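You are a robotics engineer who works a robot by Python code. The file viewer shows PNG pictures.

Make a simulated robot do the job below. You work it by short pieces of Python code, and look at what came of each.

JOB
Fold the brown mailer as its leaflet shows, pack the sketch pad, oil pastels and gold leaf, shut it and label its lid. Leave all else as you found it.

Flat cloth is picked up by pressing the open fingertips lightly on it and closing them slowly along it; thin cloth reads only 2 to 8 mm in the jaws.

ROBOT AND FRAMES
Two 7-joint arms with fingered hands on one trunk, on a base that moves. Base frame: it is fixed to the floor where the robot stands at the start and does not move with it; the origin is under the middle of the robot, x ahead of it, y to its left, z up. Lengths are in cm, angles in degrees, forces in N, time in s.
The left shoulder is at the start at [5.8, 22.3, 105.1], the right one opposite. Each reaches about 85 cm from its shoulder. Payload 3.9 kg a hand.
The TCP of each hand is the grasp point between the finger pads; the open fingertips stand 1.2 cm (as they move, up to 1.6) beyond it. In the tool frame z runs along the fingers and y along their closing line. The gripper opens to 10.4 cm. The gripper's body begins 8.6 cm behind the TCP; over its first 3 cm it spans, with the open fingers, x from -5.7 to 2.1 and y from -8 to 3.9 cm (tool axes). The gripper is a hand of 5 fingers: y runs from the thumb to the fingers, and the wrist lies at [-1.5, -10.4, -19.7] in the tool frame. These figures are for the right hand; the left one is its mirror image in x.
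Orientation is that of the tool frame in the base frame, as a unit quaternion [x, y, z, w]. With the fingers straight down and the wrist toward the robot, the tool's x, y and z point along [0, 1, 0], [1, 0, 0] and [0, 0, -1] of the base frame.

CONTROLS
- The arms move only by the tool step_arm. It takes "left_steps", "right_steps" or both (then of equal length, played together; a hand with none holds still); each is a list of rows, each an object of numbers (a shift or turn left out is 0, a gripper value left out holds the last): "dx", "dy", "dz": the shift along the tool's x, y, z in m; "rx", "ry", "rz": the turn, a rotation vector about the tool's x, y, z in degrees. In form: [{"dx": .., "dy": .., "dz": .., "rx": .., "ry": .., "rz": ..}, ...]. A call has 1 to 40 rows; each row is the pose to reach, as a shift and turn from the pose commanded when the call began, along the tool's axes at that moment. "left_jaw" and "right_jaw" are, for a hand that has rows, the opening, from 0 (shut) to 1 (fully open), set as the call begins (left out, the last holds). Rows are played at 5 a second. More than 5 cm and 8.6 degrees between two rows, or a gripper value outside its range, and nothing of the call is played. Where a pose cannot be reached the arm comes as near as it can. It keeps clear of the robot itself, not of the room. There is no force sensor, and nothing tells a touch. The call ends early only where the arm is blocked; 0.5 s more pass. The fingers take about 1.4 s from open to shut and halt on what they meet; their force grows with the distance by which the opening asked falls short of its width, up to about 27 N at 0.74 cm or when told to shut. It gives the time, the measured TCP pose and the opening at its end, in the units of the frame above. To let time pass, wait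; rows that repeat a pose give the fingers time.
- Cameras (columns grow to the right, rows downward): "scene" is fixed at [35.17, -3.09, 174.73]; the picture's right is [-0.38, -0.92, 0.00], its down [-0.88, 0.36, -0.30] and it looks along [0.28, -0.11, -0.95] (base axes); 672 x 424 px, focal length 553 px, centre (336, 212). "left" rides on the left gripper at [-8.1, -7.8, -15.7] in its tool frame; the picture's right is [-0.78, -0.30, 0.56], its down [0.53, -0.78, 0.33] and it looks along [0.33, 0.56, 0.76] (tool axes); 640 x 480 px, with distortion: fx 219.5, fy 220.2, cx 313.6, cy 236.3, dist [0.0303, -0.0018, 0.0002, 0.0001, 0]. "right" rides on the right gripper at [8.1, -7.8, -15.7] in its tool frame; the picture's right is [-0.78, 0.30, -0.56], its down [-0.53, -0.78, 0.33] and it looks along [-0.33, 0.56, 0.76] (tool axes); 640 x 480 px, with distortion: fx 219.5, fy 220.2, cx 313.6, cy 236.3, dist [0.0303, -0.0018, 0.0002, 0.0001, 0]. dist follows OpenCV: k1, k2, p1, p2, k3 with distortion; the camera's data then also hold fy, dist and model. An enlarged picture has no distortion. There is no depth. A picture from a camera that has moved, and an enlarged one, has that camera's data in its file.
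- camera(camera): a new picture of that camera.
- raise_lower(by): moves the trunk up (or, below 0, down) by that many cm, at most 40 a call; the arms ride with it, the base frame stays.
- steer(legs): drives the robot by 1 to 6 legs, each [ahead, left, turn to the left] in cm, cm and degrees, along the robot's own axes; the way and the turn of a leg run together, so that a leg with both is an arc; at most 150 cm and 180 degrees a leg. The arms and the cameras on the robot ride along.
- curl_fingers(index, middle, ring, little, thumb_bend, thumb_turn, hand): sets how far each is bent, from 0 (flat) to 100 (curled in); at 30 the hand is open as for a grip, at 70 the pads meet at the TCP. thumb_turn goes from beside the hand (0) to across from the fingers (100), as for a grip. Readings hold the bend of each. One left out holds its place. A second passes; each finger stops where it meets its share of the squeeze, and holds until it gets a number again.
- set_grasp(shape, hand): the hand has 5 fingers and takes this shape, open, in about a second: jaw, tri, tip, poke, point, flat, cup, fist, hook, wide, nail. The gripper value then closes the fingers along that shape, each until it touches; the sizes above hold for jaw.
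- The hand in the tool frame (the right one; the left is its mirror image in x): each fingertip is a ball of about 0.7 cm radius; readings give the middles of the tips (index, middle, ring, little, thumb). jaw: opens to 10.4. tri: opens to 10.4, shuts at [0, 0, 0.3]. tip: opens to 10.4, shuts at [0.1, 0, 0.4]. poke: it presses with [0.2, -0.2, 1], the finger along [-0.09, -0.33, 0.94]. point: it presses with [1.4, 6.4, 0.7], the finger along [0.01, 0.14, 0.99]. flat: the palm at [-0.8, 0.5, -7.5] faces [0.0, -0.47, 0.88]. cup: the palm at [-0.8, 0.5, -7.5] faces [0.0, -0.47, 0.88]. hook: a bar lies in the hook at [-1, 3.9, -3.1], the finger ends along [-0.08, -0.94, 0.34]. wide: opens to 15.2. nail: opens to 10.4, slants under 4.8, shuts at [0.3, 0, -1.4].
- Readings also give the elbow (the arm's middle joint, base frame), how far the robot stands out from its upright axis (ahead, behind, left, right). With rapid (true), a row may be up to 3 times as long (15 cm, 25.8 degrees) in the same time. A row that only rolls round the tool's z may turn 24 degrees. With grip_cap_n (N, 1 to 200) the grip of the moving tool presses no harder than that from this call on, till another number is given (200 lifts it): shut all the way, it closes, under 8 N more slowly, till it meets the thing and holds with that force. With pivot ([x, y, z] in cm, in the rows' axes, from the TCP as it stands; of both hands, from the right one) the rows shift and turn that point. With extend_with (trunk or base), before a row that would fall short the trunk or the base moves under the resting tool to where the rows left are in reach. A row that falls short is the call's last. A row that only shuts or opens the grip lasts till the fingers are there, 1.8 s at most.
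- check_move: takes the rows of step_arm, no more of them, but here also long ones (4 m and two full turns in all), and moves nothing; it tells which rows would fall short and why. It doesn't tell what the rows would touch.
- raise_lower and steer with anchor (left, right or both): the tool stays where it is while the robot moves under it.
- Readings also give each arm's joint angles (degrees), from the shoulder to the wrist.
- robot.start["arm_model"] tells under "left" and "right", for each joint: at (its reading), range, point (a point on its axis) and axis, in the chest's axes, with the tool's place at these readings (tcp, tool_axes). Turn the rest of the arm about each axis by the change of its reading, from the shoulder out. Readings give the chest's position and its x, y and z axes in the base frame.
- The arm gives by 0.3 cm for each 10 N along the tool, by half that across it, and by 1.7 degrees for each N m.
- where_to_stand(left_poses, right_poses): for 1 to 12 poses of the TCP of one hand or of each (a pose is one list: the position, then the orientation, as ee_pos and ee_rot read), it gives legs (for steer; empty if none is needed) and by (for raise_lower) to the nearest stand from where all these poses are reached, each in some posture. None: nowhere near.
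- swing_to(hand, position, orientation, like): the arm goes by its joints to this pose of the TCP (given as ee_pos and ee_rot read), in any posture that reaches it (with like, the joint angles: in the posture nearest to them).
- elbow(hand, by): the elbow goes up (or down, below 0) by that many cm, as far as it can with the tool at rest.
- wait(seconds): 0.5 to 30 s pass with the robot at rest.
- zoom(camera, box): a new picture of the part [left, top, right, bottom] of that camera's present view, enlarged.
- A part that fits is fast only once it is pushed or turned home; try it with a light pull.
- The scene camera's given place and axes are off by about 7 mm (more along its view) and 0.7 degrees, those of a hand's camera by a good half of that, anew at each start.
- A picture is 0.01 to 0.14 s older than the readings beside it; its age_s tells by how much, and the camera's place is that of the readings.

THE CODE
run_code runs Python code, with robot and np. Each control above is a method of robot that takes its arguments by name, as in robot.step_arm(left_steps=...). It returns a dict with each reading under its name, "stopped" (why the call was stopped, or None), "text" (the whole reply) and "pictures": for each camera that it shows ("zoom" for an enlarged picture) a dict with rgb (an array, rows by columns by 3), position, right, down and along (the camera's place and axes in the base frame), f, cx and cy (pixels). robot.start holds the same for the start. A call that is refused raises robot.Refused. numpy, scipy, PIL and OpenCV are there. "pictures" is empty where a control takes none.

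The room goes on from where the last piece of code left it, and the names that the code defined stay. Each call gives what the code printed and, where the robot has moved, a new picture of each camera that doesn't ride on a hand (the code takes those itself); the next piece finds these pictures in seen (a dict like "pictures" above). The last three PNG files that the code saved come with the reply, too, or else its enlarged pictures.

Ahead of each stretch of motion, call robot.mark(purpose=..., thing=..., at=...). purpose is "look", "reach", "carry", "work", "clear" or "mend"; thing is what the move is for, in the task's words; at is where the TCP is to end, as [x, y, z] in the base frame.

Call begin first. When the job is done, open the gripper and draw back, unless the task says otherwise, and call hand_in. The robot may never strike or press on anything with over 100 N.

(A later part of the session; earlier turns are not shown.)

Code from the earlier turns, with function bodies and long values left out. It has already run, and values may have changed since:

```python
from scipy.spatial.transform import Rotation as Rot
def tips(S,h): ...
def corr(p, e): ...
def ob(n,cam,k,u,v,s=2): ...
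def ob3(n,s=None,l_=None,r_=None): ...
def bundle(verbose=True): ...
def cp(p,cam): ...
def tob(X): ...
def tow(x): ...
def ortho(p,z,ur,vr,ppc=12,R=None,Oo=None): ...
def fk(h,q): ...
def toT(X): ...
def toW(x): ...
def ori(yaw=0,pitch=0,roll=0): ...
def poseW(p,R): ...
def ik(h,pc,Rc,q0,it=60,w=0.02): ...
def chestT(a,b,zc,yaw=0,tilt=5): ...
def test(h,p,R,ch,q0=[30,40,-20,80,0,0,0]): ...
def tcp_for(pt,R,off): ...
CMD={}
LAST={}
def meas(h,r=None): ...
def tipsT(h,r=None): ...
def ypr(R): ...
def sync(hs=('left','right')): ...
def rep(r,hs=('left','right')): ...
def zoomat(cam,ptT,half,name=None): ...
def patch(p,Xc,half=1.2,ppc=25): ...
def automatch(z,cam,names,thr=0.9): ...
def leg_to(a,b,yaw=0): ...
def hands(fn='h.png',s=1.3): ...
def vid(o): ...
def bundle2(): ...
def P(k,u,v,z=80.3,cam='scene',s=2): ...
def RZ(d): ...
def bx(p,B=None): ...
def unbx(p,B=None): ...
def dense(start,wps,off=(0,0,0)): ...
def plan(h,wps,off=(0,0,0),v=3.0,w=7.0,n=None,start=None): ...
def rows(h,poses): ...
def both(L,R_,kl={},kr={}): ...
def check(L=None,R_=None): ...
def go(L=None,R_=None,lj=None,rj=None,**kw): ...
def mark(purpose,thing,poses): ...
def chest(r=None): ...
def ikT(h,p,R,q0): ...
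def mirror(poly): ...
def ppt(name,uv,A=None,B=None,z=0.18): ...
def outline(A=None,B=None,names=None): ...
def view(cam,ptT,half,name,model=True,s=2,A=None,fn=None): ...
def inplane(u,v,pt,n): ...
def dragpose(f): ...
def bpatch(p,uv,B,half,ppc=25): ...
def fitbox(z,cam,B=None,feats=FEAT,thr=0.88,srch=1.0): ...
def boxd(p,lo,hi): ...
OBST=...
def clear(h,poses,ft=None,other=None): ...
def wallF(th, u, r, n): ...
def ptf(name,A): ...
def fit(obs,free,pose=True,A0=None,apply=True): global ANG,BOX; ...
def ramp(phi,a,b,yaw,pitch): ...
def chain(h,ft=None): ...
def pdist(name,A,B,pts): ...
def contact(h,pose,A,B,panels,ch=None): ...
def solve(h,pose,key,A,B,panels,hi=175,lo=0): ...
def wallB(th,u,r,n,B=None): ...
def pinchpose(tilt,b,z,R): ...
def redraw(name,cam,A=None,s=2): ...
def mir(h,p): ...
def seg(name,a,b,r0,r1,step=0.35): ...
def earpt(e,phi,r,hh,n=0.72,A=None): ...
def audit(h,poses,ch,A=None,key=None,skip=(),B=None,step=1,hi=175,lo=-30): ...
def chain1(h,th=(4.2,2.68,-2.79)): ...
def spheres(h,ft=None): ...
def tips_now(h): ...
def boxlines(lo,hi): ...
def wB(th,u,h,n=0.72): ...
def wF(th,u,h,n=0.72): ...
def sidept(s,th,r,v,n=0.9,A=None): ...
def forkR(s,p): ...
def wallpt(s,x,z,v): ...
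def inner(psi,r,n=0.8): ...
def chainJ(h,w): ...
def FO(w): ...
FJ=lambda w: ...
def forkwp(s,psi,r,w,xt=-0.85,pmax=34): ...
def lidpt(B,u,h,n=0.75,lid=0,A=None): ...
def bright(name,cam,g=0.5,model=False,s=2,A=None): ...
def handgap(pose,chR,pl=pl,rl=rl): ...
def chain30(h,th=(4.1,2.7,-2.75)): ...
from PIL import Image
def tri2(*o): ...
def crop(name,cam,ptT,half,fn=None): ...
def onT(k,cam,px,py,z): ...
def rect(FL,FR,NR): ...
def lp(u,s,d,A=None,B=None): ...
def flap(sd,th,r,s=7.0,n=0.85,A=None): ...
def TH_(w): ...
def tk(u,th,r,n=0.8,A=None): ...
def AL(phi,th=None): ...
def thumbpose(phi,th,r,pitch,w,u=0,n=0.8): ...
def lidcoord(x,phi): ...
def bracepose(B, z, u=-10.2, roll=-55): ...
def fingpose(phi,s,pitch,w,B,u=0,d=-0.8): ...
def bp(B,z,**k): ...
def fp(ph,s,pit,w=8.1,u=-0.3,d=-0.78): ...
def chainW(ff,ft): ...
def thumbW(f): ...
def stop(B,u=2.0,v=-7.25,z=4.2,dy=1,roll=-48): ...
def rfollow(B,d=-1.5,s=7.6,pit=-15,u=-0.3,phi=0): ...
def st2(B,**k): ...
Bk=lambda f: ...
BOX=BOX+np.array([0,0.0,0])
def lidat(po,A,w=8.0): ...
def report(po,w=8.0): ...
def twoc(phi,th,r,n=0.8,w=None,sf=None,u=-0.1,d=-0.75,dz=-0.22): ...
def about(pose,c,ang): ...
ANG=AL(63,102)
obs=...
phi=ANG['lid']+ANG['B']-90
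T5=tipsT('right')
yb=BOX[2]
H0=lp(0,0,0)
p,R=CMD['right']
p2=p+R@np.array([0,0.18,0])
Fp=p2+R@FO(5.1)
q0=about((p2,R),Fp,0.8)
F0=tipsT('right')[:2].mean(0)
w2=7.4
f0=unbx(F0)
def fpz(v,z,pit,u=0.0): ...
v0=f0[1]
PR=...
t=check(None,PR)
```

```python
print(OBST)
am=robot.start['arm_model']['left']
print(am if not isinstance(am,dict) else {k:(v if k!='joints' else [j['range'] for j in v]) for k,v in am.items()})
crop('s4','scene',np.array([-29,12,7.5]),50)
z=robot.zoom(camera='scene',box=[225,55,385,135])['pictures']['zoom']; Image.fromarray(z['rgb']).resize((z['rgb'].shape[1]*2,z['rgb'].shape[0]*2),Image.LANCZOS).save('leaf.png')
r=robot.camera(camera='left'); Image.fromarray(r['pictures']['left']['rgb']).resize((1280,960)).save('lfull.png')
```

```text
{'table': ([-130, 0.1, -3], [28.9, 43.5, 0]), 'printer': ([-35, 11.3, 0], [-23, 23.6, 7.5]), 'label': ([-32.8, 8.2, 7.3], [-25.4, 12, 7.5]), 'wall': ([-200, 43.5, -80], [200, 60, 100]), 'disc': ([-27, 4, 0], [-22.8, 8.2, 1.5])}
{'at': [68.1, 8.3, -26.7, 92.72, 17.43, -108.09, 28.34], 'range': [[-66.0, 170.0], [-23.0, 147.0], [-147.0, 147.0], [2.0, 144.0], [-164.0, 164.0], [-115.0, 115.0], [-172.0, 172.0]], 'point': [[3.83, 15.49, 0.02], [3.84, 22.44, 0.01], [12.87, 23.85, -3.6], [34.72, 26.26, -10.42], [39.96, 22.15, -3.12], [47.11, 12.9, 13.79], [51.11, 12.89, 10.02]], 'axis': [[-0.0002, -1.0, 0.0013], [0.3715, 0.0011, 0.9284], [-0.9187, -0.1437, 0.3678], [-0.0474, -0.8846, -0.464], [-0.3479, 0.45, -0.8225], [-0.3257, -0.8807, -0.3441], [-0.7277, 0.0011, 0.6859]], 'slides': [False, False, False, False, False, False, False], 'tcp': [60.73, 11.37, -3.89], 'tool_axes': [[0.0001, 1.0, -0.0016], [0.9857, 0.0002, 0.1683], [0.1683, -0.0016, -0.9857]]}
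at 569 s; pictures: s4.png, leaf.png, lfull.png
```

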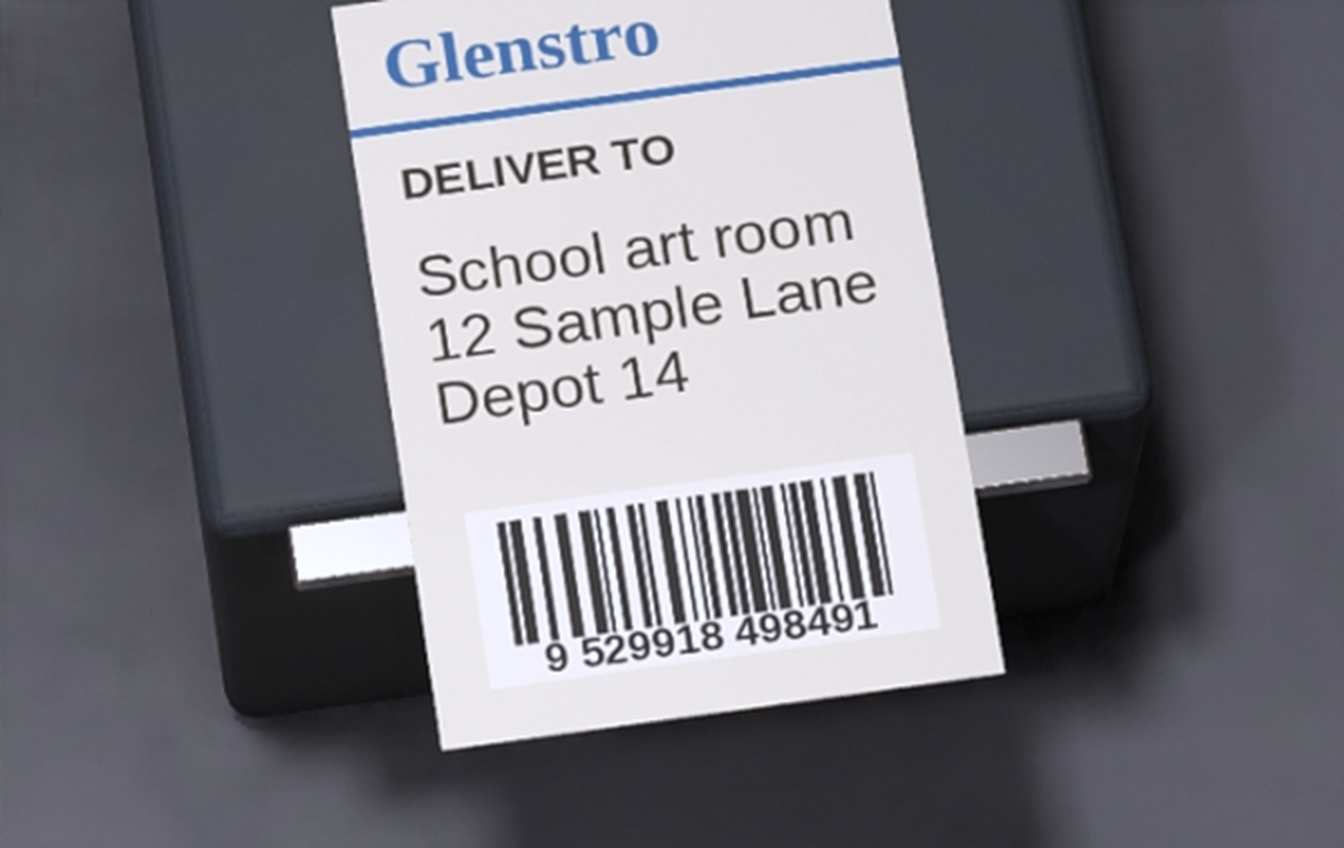

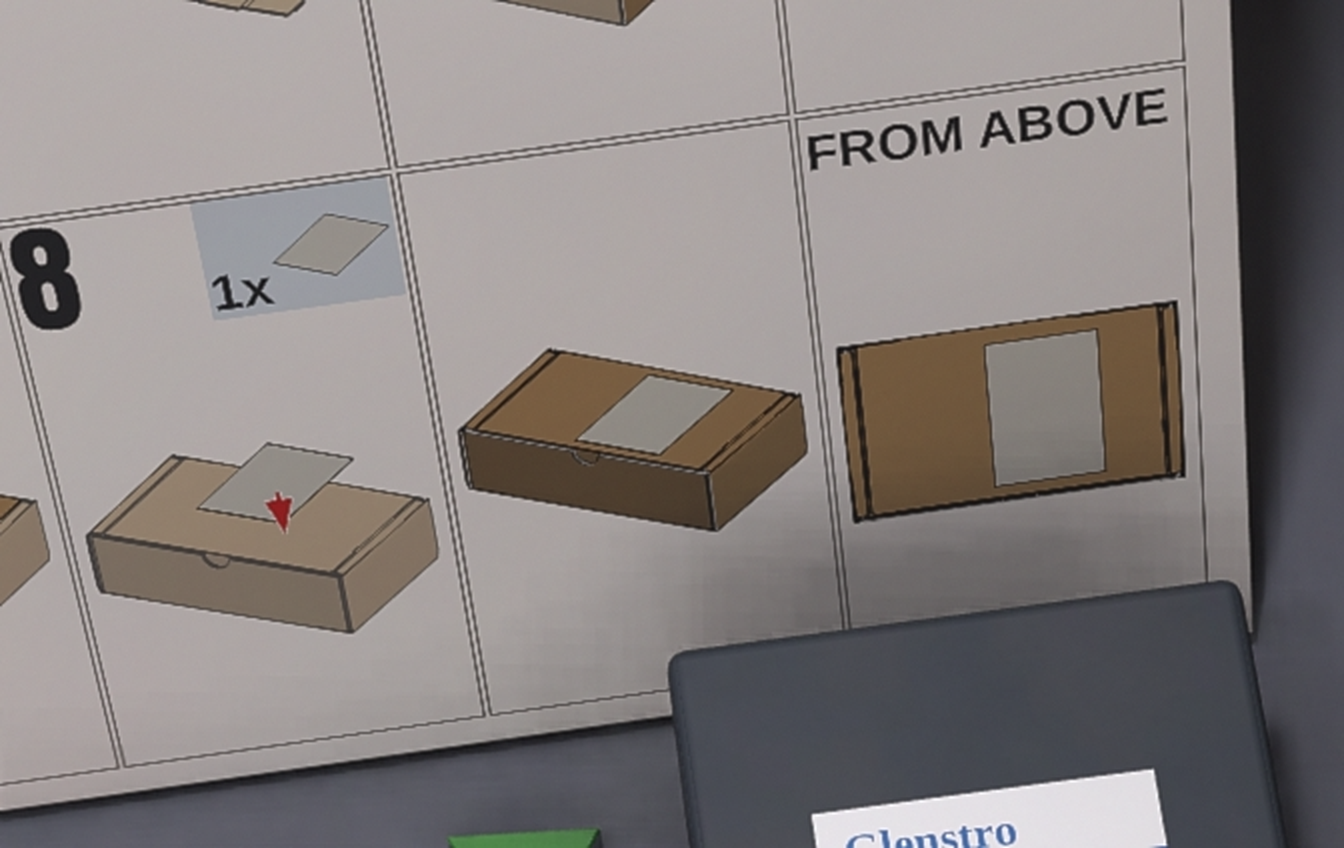

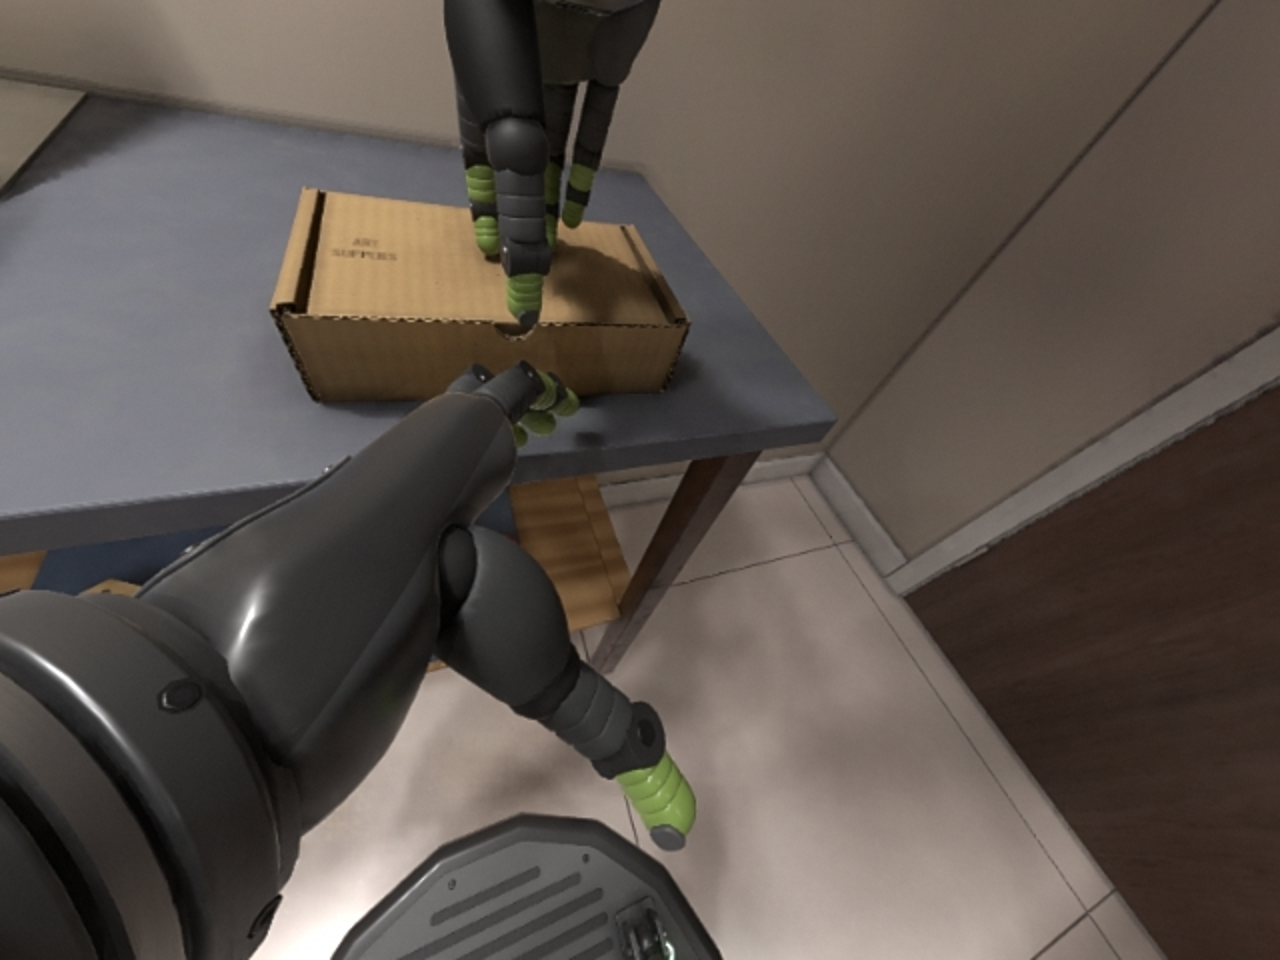

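```python
for z in (7.3,6.8,6.3): print(z,onT('s4','scene',297,583,z).round(2),onT('s4','scene',1088,476,z).round(2),onT('s4','scene',292,527,z).round(2))
print('label',[onT('s4','scene',x,y,7.47).round(2) for x,y in [(441,750),(1004,672),(332,7)]])
q0=np.array(LAST['r']['left_joint angles'])
for yaw in (0,-15,-30):
    for pit in (90,80):
        R=ori(yaw,pit,0); q,e,el,wr=ikT('left',np.array([-29,9.2,7.5]),R,np.array([10,20,-20,100,-60,-50,60.]))
        R2=Rot.from_euler('X',-18,degrees=True).as_matrix()@R
        q2,e2,el2,wr2=ikT('left',np.array([7.3,6.8,8.7]),R2,q)
        print(yaw,pit,q.round(),np.round(e,2),el.round(),'|',q2.round(),np.round(e2,2),el2.round())
```

```text
7.3 [-33.95  10.75   7.3 ] [-24.01  10.75   7.3 ] [-33.91  11.49   7.3 ]
6.8 [-33.94  10.93   6.8 ] [-23.94  10.94   6.8 ] [-33.9   11.68   6.8 ]
6.3 [-33.93  11.12   6.3 ] [-23.88  11.12   6.3 ] [-33.89  11.87   6.3 ]
label [array([-32.49,   8.27,   7.47]), array([-25.48,   8.29,   7.47]), array([-32.48,  18.32,   7.47])]
0 90 [   2.   35.  -31.   88. -126.  -61.  152.] 0.0 [-42. -36.   9.] | [   1.  -13.  -43.   86. -123.  -45.  104.] 0.0 [-15. -37.   5.]
0 80 [  -3.   36.  -25.   98. -118.  -47.  145.] 0.0 [-42. -39.   9.] | [  -4.  -19.  -37.   93. -112.  -34.   87.] 0.0 [-12. -40.   6.]
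-15 90 [   8.   44.  -39.   83. -130.  -64.  170.] 0.0 [-45. -34.  12.] | [   3.   -4.  -43.   92. -120.  -34.  116.] 0.0 [-20. -36.   4.]
-15 80 [   1.   46.  -31.   93. -127.  -49.  167.] 0.0 [-47. -36.  13.] | [  -8.  -18.  -29.  100. -116.  -11.   98.] 0.0 [-13. -42.   6.]
-30 90 [  49.   54. -103.   75. -106.  -90.  170.] 0.12 [-49. -23.  21.] | [ 45.  19. -95.  94. -78. -67. 126.] 0.0 [-32. -17.  13.]
-30 80 [  2.   8.  23.  85. -49.  59.  69.] 0.0 [-29. -36.   4.] | [ -6. -16. -21. 101. -92.  10.  85.] 0.0 [-14. -41.   5.]
at 569 s; pictures: none, as the robot has not moved
```

```python
def labelroute(yaw,pit):
    R=ori(yaw,pit,0); g=np.array([-29.0,9.0,7.5])
    pre=(g-np.array([0,4.0,0]),R)
    p0,Ra=CMD['left']
    Rm=Rot.from_matrix(Ra)*Rot.from_rotvec(0.55*(Rot.from_matrix(Ra).inv()*Rot.from_matrix(R)).as_rotvec())
    R1=Rot.from_matrix(Ra)*Rot.from_rotvec(0.1*(Rot.from_matrix(Ra).inv()*Rot.from_matrix(R)).as_rotvec())
    wps=[(p0+[-2.5,0,1.5],R1.as_matrix()),(np.array([-14,-3.5,7.0]),Rm.as_matrix()),(np.array([-27.5,1.5,7.6]),R),pre]
    P=plan('left',wps,v=3.2,w=7.0)
    R2=Rot.from_euler('Z',BOX[2],degrees=True).as_matrix()@Rot.from_euler('X',-18,degrees=True).as_matrix()@R
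    ext=[(g,R),(g+[0,-1,3],R),(g+[12,-2,4],R),(g+[24,-2,4],R),(np.array([7.3,6.8,11]),R),(np.array([7.3,6.8,8.7]),R2),(np.array([7.3,3,8]),R2)]
    return P,ext
for yaw,pit in [(0,88),(0,80),(-10,84),(10,84)]:
    P,ext=labelroute(yaw,pit); print(yaw,pit,len(P)); t=robot.check_move(left_steps=rows('left',P+ext))['text']; print(t[:500].split('left fingertips')[0])
P,ext=labelroute(0,85); clear('left',P+ext[:1],ft=FJ(3.5)); clear('left',P[:5])
```

```text
0 88 17
every row is in reach

0 80 16
every row is in reach

-10 84 16
every row is in reach

10 84 17
every row is in reach

left {'table': (2.8, 'w0', 16), 'printer': (1.4, 't4', 16), 'label': (1.6, 't4', 16), 'disc': (2.5, 'tm', 16)}
left {'table': (2.0, 't2', 0), 'hand': (1.7, 't0', 't4', 1)}
at 569 s; pictures: scene
```

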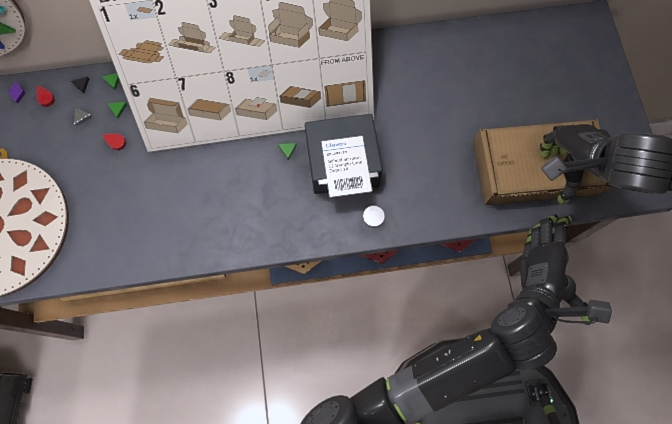

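```python
P,ext=labelroute(0,87)
Rr=ori(yb,-4,0); pr,R_=CMD['right']
waitR=(tcp_for(bx([2.0,4.4,14.0]),Rr,TH_(7.4)),Rr)
PR=plan('right',[(pr+[0,0,2.0],R_),(pr+[0.3,2,5],R_),waitR],v=2.0)
n=max(len(P)+1,len(PR)); PL=[CMD['left']]+P; PL+= [PL[-1]]*(n-len(PL)); PR+=[PR[-1]]*(n-len(PR))
clear('left',PL,other=PR)
t=check(PL,PR)
if 'every row' in t:
    mark('reach','label',PL)
    go(PL,PR,lj=3.4/15.2)
    print(LAST['r']['left_fingertips'],tipsT('left').round(2))
    A_=AL(90,88)
    view('scene',bx([0,0,6]),90,'s2',A=A_); crop('l2','left',np.array([-29,9,7.0]),130); view('right',bx([0,0,6]),130,'r2',A=A_)
```

```text
left {'table': (-1.6, 't4', 17), 'disc': (1.5, 't4', 17), 'hand': (4.1, 'f0', 't4', 0)}
18 rows: every row is in reach
left fingertips at the last pose, as now bent (base frame): [[57.4, -15.6, 95.9], [58.1, -14.0, 96.0], [58.1, -12.2, 96.1], [56.6, -10.1, 95.5], [56.7, -14.8, 79.4]]
right fingertips at the last pose, as now bent (base frame): [[68.2, -55.6, 93.4], [67.9, -57.2, 93.4], [67.2, -58.7, 93.8], [67.0, -60.3, 95.2], [59.4, -53.5, 94.2]]
t 573.3
left [-28.99   4.63   7.46] [-0.6 86.6  0.5] w 3.41 err [ 0.01 -0.37 -0.04] 0.4deg q [  -1.   46.  -42.   98. -113.  -69.  143.] elb [-46. -37.  12.]
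right [ 7.72 19.83 14.09] [-2.1 -4.4 -0.3] w 7.28 err [-0.13  0.09  0.07] 0.6deg q [ 82.  23. -76.  82.  51. -81.  58.] elb [32. -8. 31.]
[[-0.55, 2.33, 0.42], [1.07, 2.34, 0.42], [2.66, 2.36, -0.03], [4.29, 2.75, -1.17], [-0.02, -2.52, 0.28]] [[-28.44   5.18   9.76]
 [-30.06   5.18   9.77]
 [-31.65   4.74   9.82]
 [-33.28   3.63  10.28]
 [-28.97   4.76   4.93]]
at 573 s; pictures: scene, s2.png, l2.png, r2.png
```

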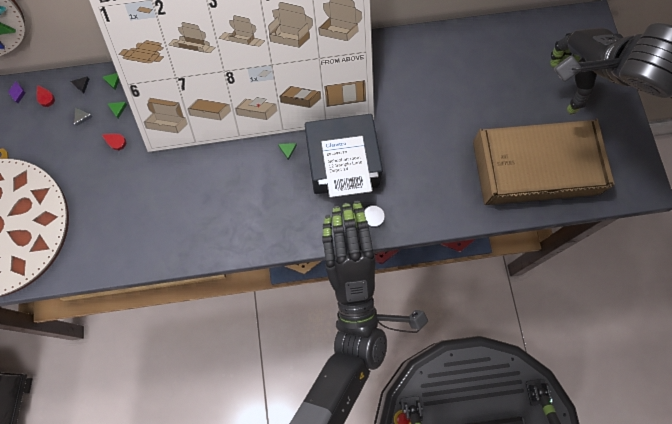

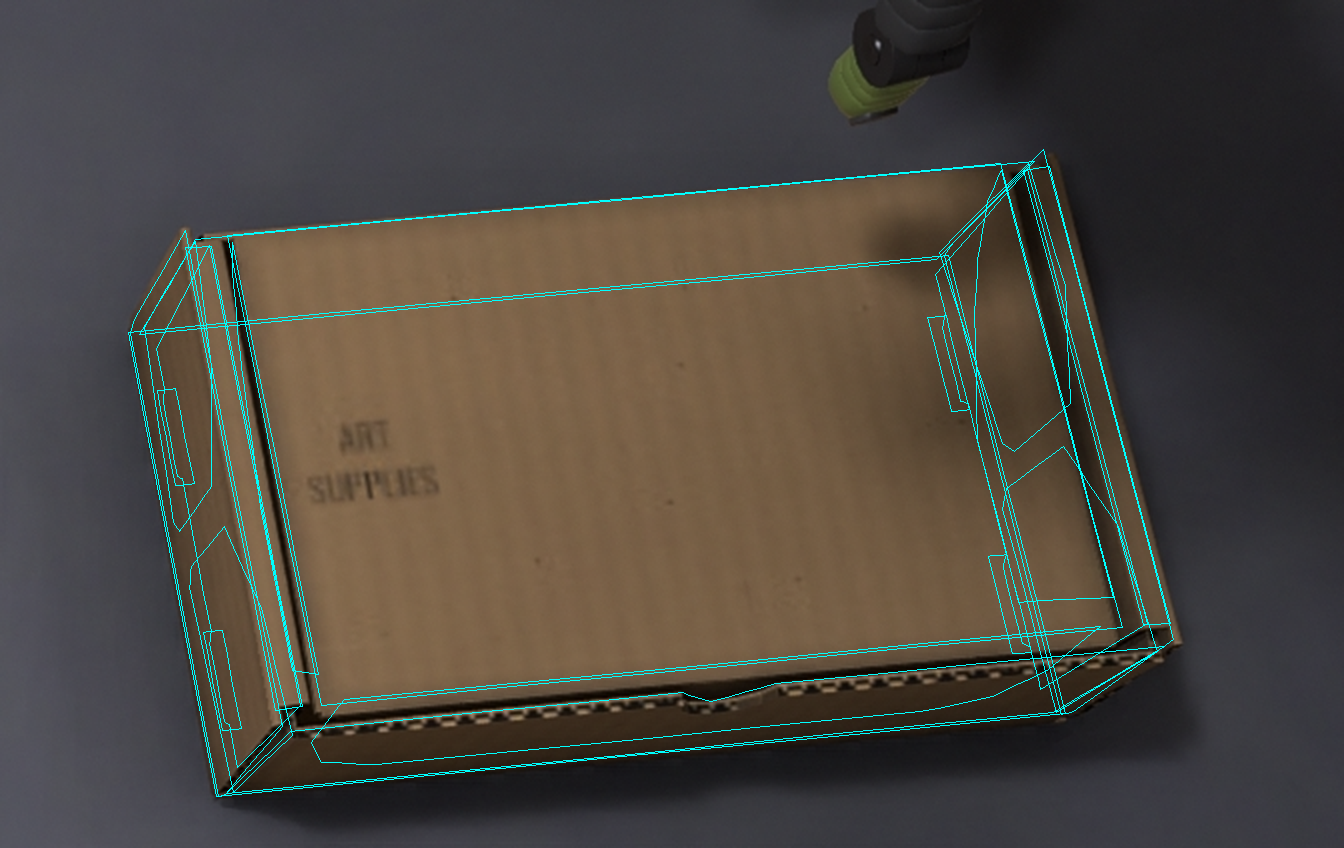

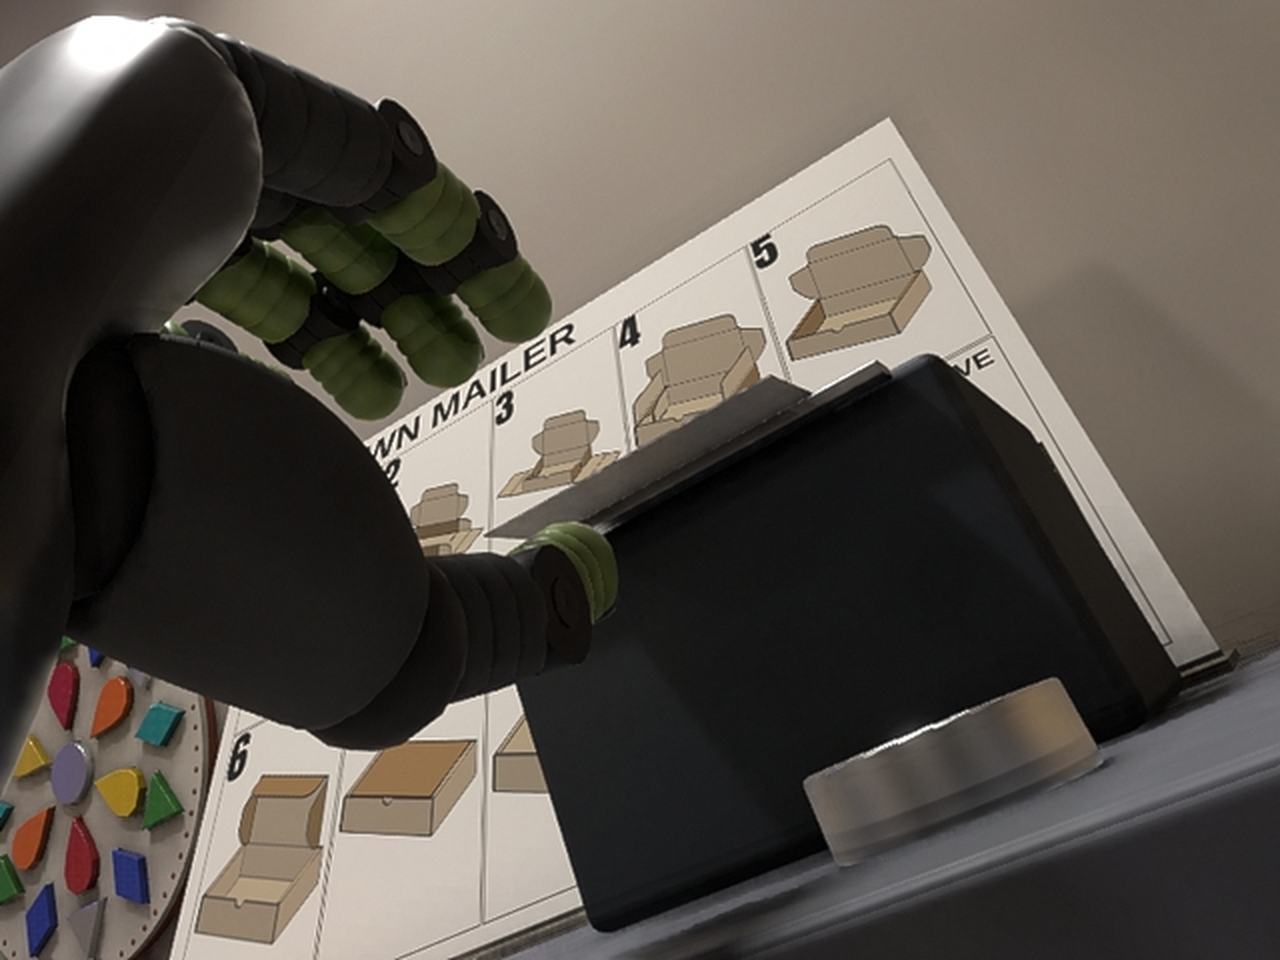

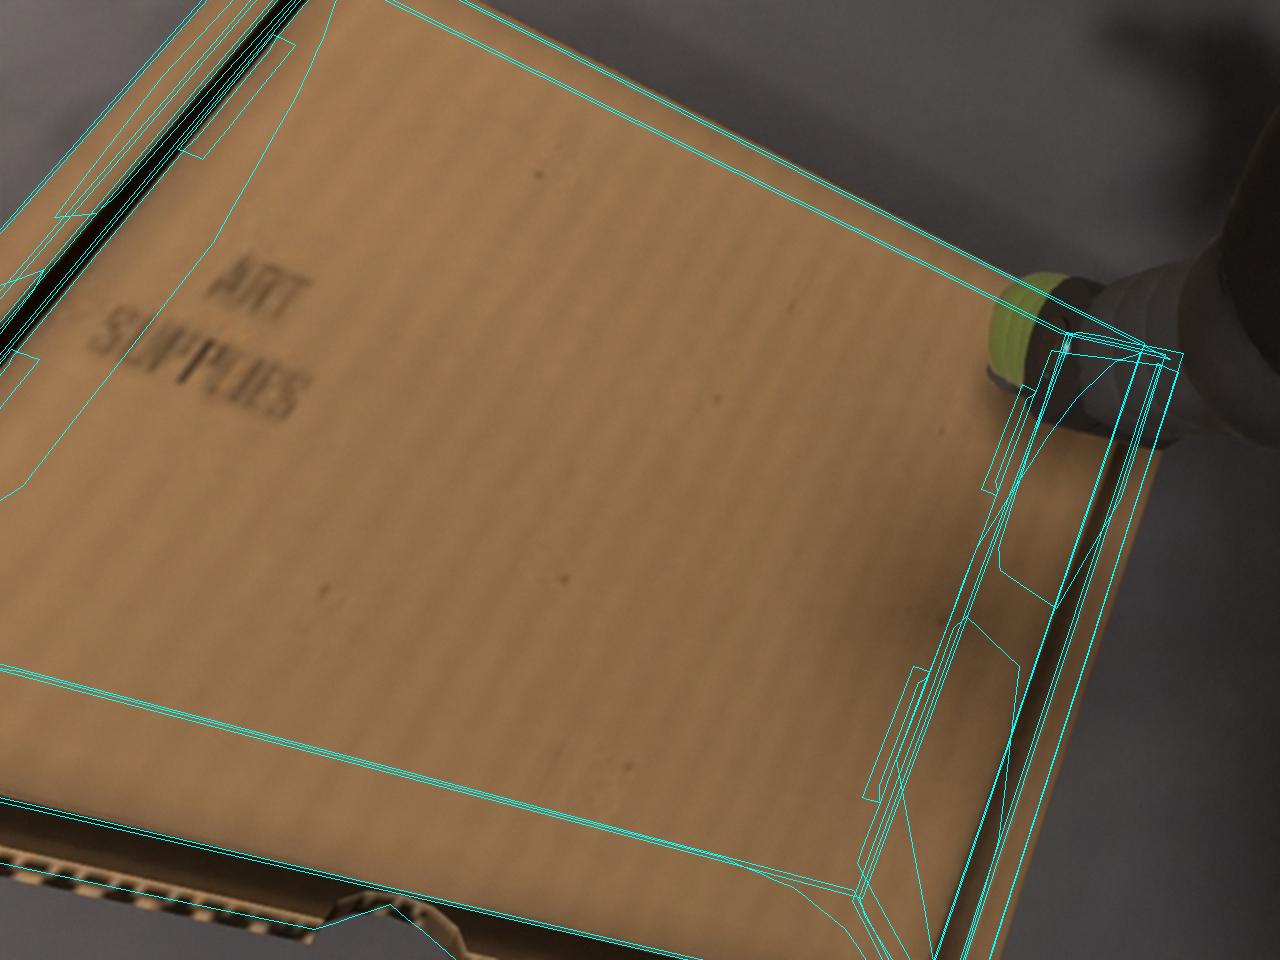

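```python
print(tri2(('s4','scene',441,750),('l2','left',484,536)),tri2(('s4','scene',1004,672),('l2','left',771,376)))
print('bar',tri2(('s4','scene',1088,476),('l2','left',880,361)))
ANG=AL(90,88)
obs=[('s2','scene','floor',(-10.36,-6.08),216,797,0),('s2','scene','F',(-10.1,-11.57),296,734),('s2','scene','F',(10.1,-11.57),1163,653),('s2','scene','B',(-10.07,11.57),200,238),('s2','scene','oL',(-15.93,6.2),185,230),('s2','scene','oR',(15.93,6.2),1051,155),('s2','scene','oR',(15.93,-6.2),1178,642),('s2','scene','oL',(-15.93,-6.2),272,728)]
fit(obs,['F','B'])
for px in [(316,714),(1126,636),(232,238),(1008,164)]: print(unbx(onT('s2','scene',*px,5.7)).round(2))
crop('s5','scene',bx([0,0,5.7]),75)
```

```text
(array([-32.48,   8.26,   7.52]), np.float64(0.01)) (array([-25.49,   8.29,   7.48]), np.float64(0.01))
bar (array([-24.  ,  10.7 ,   7.47]), np.float64(0.03))
{'F': 86.33, 'B': 90.23} [ 5.53 10.87 -2.67] res [0.04 0.09 0.09 0.03 0.08 0.07 0.08 0.25]
[-9.5  -5.99  5.7 ]
[ 9.22 -5.9   5.7 ]
[-9.32  5.89  5.7 ]
[9.29 6.02 5.7 ]
at 573 s; pictures: s5.png
```

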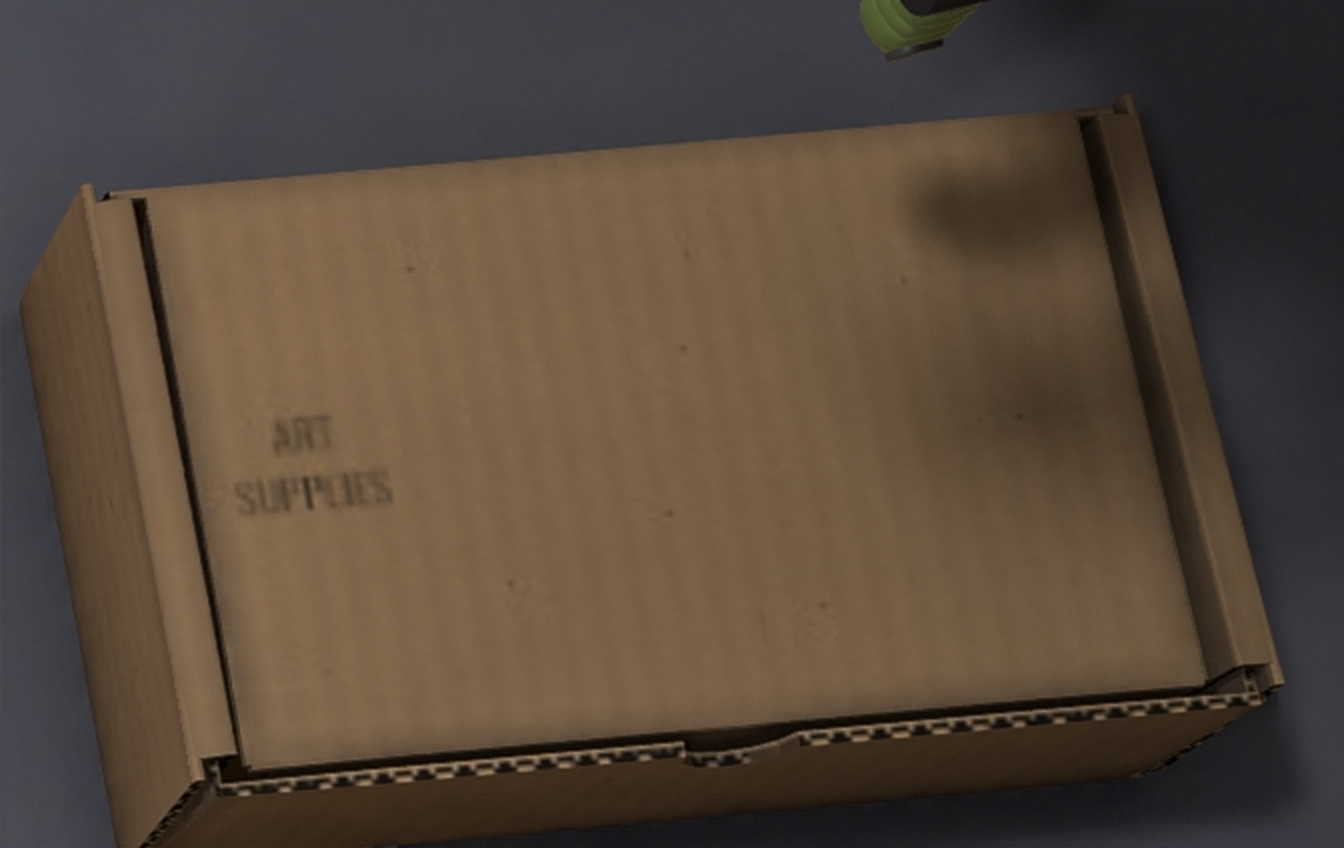

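```python
R=ori(0.4,87.6,-0.4); g=(np.array([-29.0,9.35,7.6]),R)
PL=plan('left',[g],v=1.5)
t=check(PL,None)
if 'every row' in t:
    go(PL,None)
    print(tipsT('left').round(2))
    mark('work','label (pinch its end)',PL)
    go([g],None,lj=0.0,grip_cap_n=15)
    print(LAST['r']['left_fingertips'],tipsT('left').round(2))
    crop('s2','scene',np.array([-29,12,7.5]),70); crop('l2','left',np.array([-29,9,7.5]),90)
```

```text
4 rows: every row is in reach
left fingertips at the last pose, as now bent (base frame): [[63.2, -17.1, 90.1], [63.6, -15.4, 90.1], [63.6, -13.8, 90.1], [62.8, -11.9, 90.5], [63.0, -16.4, 85.2]]
t 574.7
left [-29.13   9.11   7.73] [ 1.5 87.2 -1.5] w 3.41 err [-0.13 -0.24  0.13] 0.4deg q [   6.   43.  -42.   92. -113.  -66.  145.] elb [-45. -34.  11.]
right [ 7.71 19.83 14.07] [-2.1 -4.4 -0.3] w 7.28 err [-0.13  0.09  0.05] 0.6deg q [ 82.  23. -76.  82.  51. -81.  58.] elb [32. -8. 31.]
[[-28.58   9.64  10.04]
 [-30.2    9.64  10.05]
 [-31.79   9.19  10.09]
 [-33.42   8.08  10.53]
 [-29.1    9.26   5.2 ]]
t 576.4
left [-29.1    9.08   7.72] [ 1.2 87.3 -1.3] w 0.0 err [-0.1  -0.27  0.12] 0.3deg q [   6.   43.  -42.   92. -113.  -66.  145.] elb [-45. -34.  11.]
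right [ 7.71 19.82 14.07] [-2.1 -4.4 -0.3] w 7.28 err [-0.13  0.08  0.05] 0.6deg q [ 82.  23. -76.  82.  51. -81.  58.] elb [32. -8. 31.]
[[-0.58, 0.33, 0.44], [1.09, 0.39, 0.38], [2.8, 0.37, 0.13], [4.34, 0.17, -1.16], [0.03, -0.79, 0.35]] [[-28.52   9.54   8.03]
 [-30.19   9.48   8.09]
 [-31.9    9.24   8.08]
 [-33.44   7.94   7.94]
 [-29.13   9.4    6.91]]
at 576 s; pictures: scene, s2.png, l2.png
```

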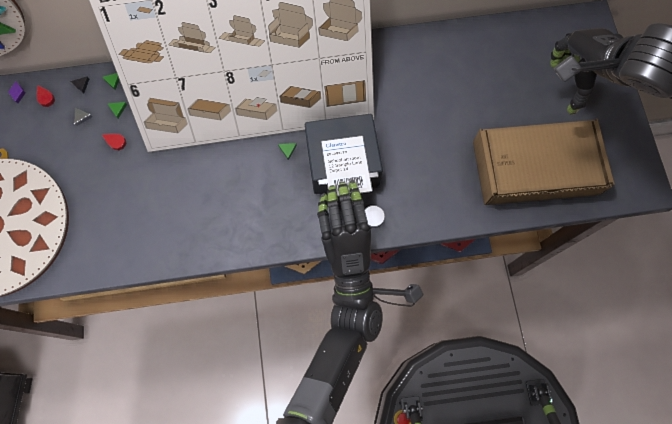

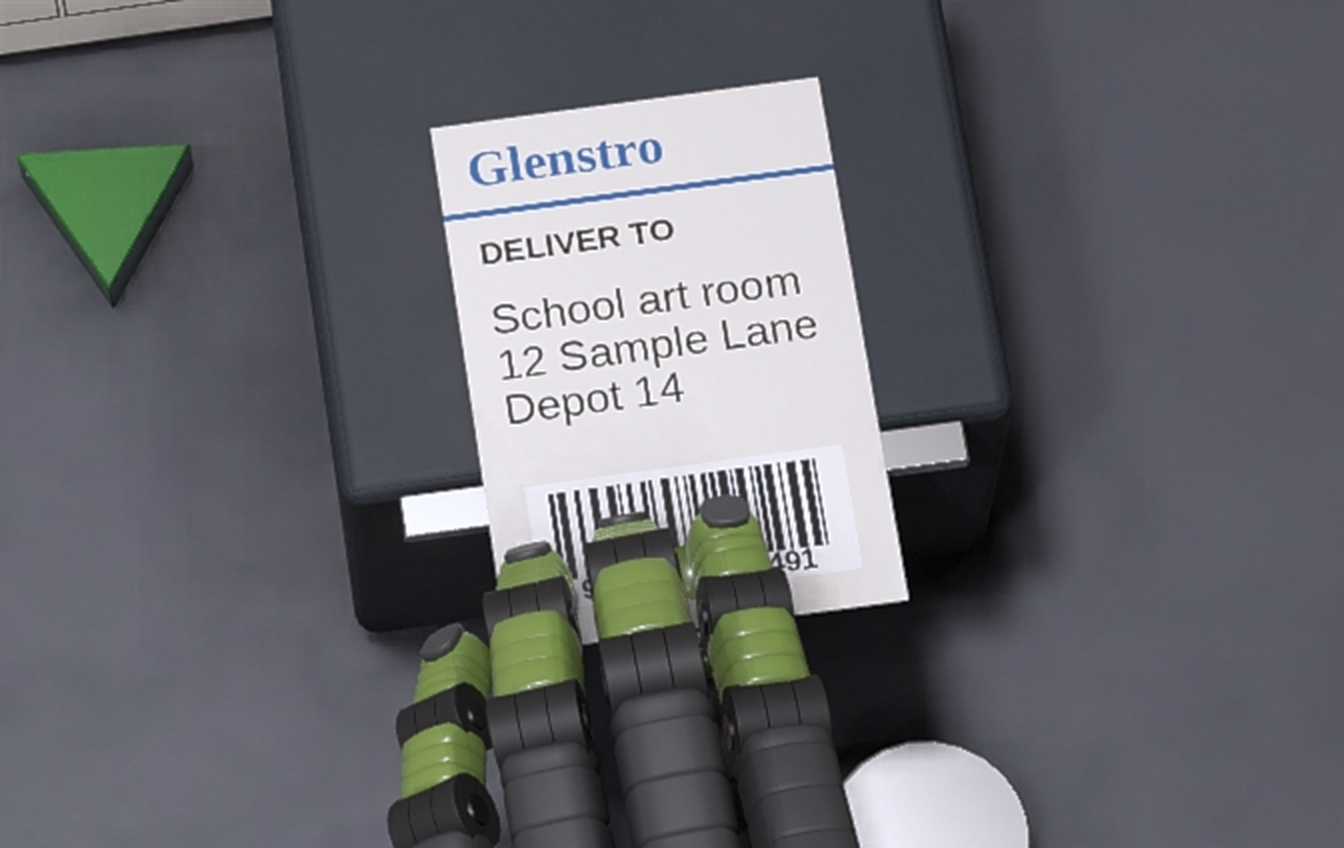

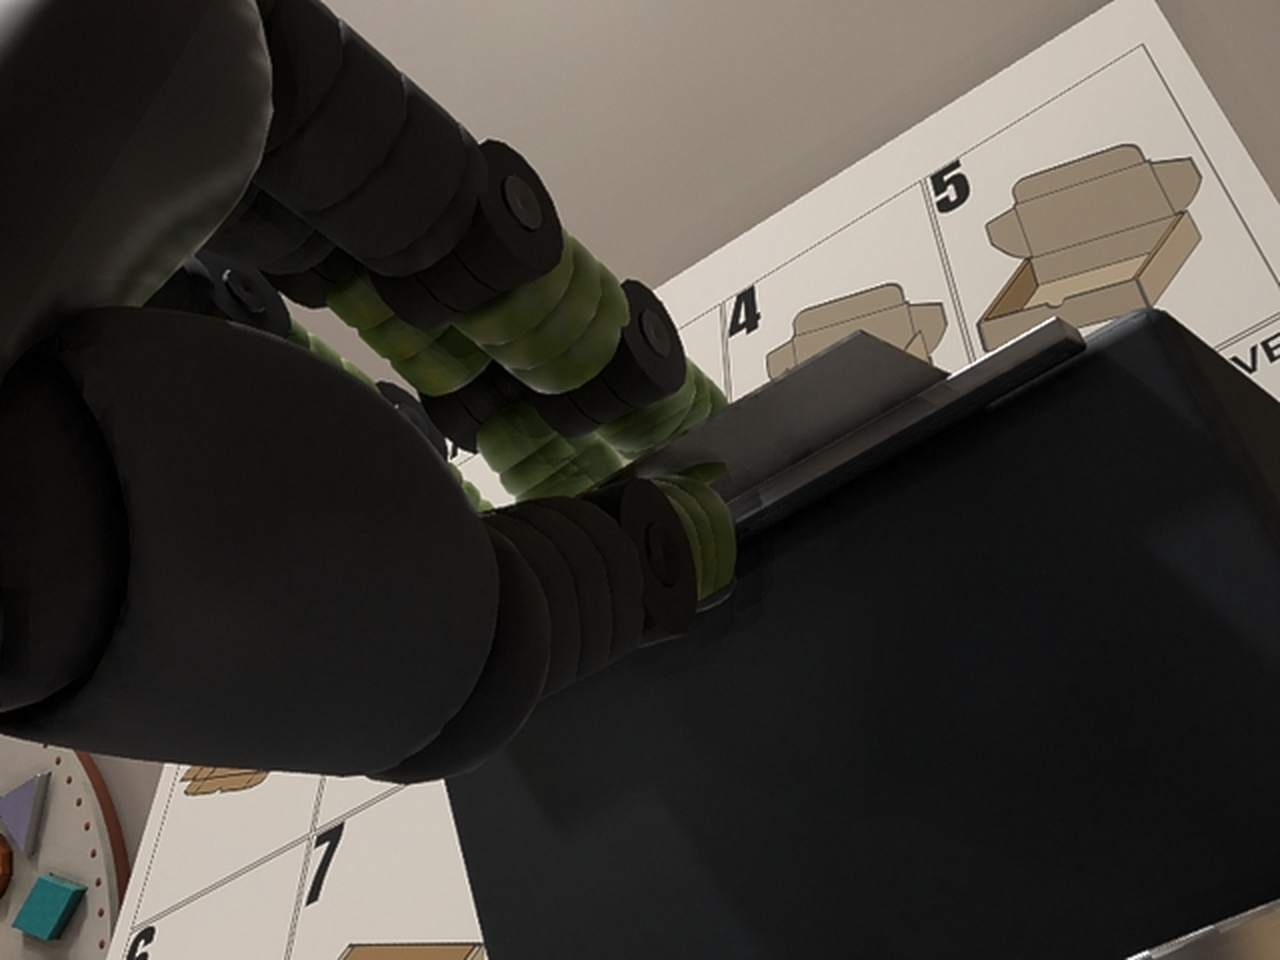

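```python
p,R=CMD['left']
PL=plan('left',[(p+[0,-0.3,0.8],R),(p+[0.5,-1.5,2.5],R),(p+[2.5,-2.2,3.6],R)],v=0.9)
t=check(PL,None)
if 'every row' in t:
    mark('carry','label',[(bx([2.03,-4,9]),R)])
    go(PL,None)
    print(LAST['r']['left_fingertips'],tipsT('left').round(2))
    c=PL[-1][0]+[0,3,0]
    crop('s2','scene',c,70); crop('l2','left',c,100); crop('r2','right',c,60)
```

```text
7 rows: every row is in reach
left fingertips at the last pose, as now bent (base frame): [[60.3, -18.9, 91.6], [60.7, -17.3, 91.7], [60.9, -15.5, 91.6], [60.0, -13.8, 91.6], [60.3, -18.3, 90.5]]
t 578.4
left [-26.55   7.02  11.24] [ 3.4 87.4 -3.6] w 0.0 err [-0.05 -0.13  0.04] 0.3deg q [   3.   44.  -40.  103. -110.  -64.  136.] elb [-46. -36.  12.]
right [ 7.72 19.81 14.08] [-2.1 -4.4 -0.3] w 7.28 err [-0.13  0.07  0.06] 0.6deg q [ 82.  23. -76.  82.  51. -81.  58.] elb [32. -8. 31.]
[[-0.58, 0.33, 0.44], [1.09, 0.39, 0.38], [2.63, -0.16, -0.01], [4.29, 0.08, -1.3], [-0.02, -0.73, 0.22]] [[-25.97   7.47  11.55]
 [-27.64   7.42  11.61]
 [-29.18   7.01  11.07]
 [-30.85   5.73  11.37]
 [-26.53   7.21  10.5 ]]
at 578 s; pictures: scene, s2.png, l2.png, r2.png
```

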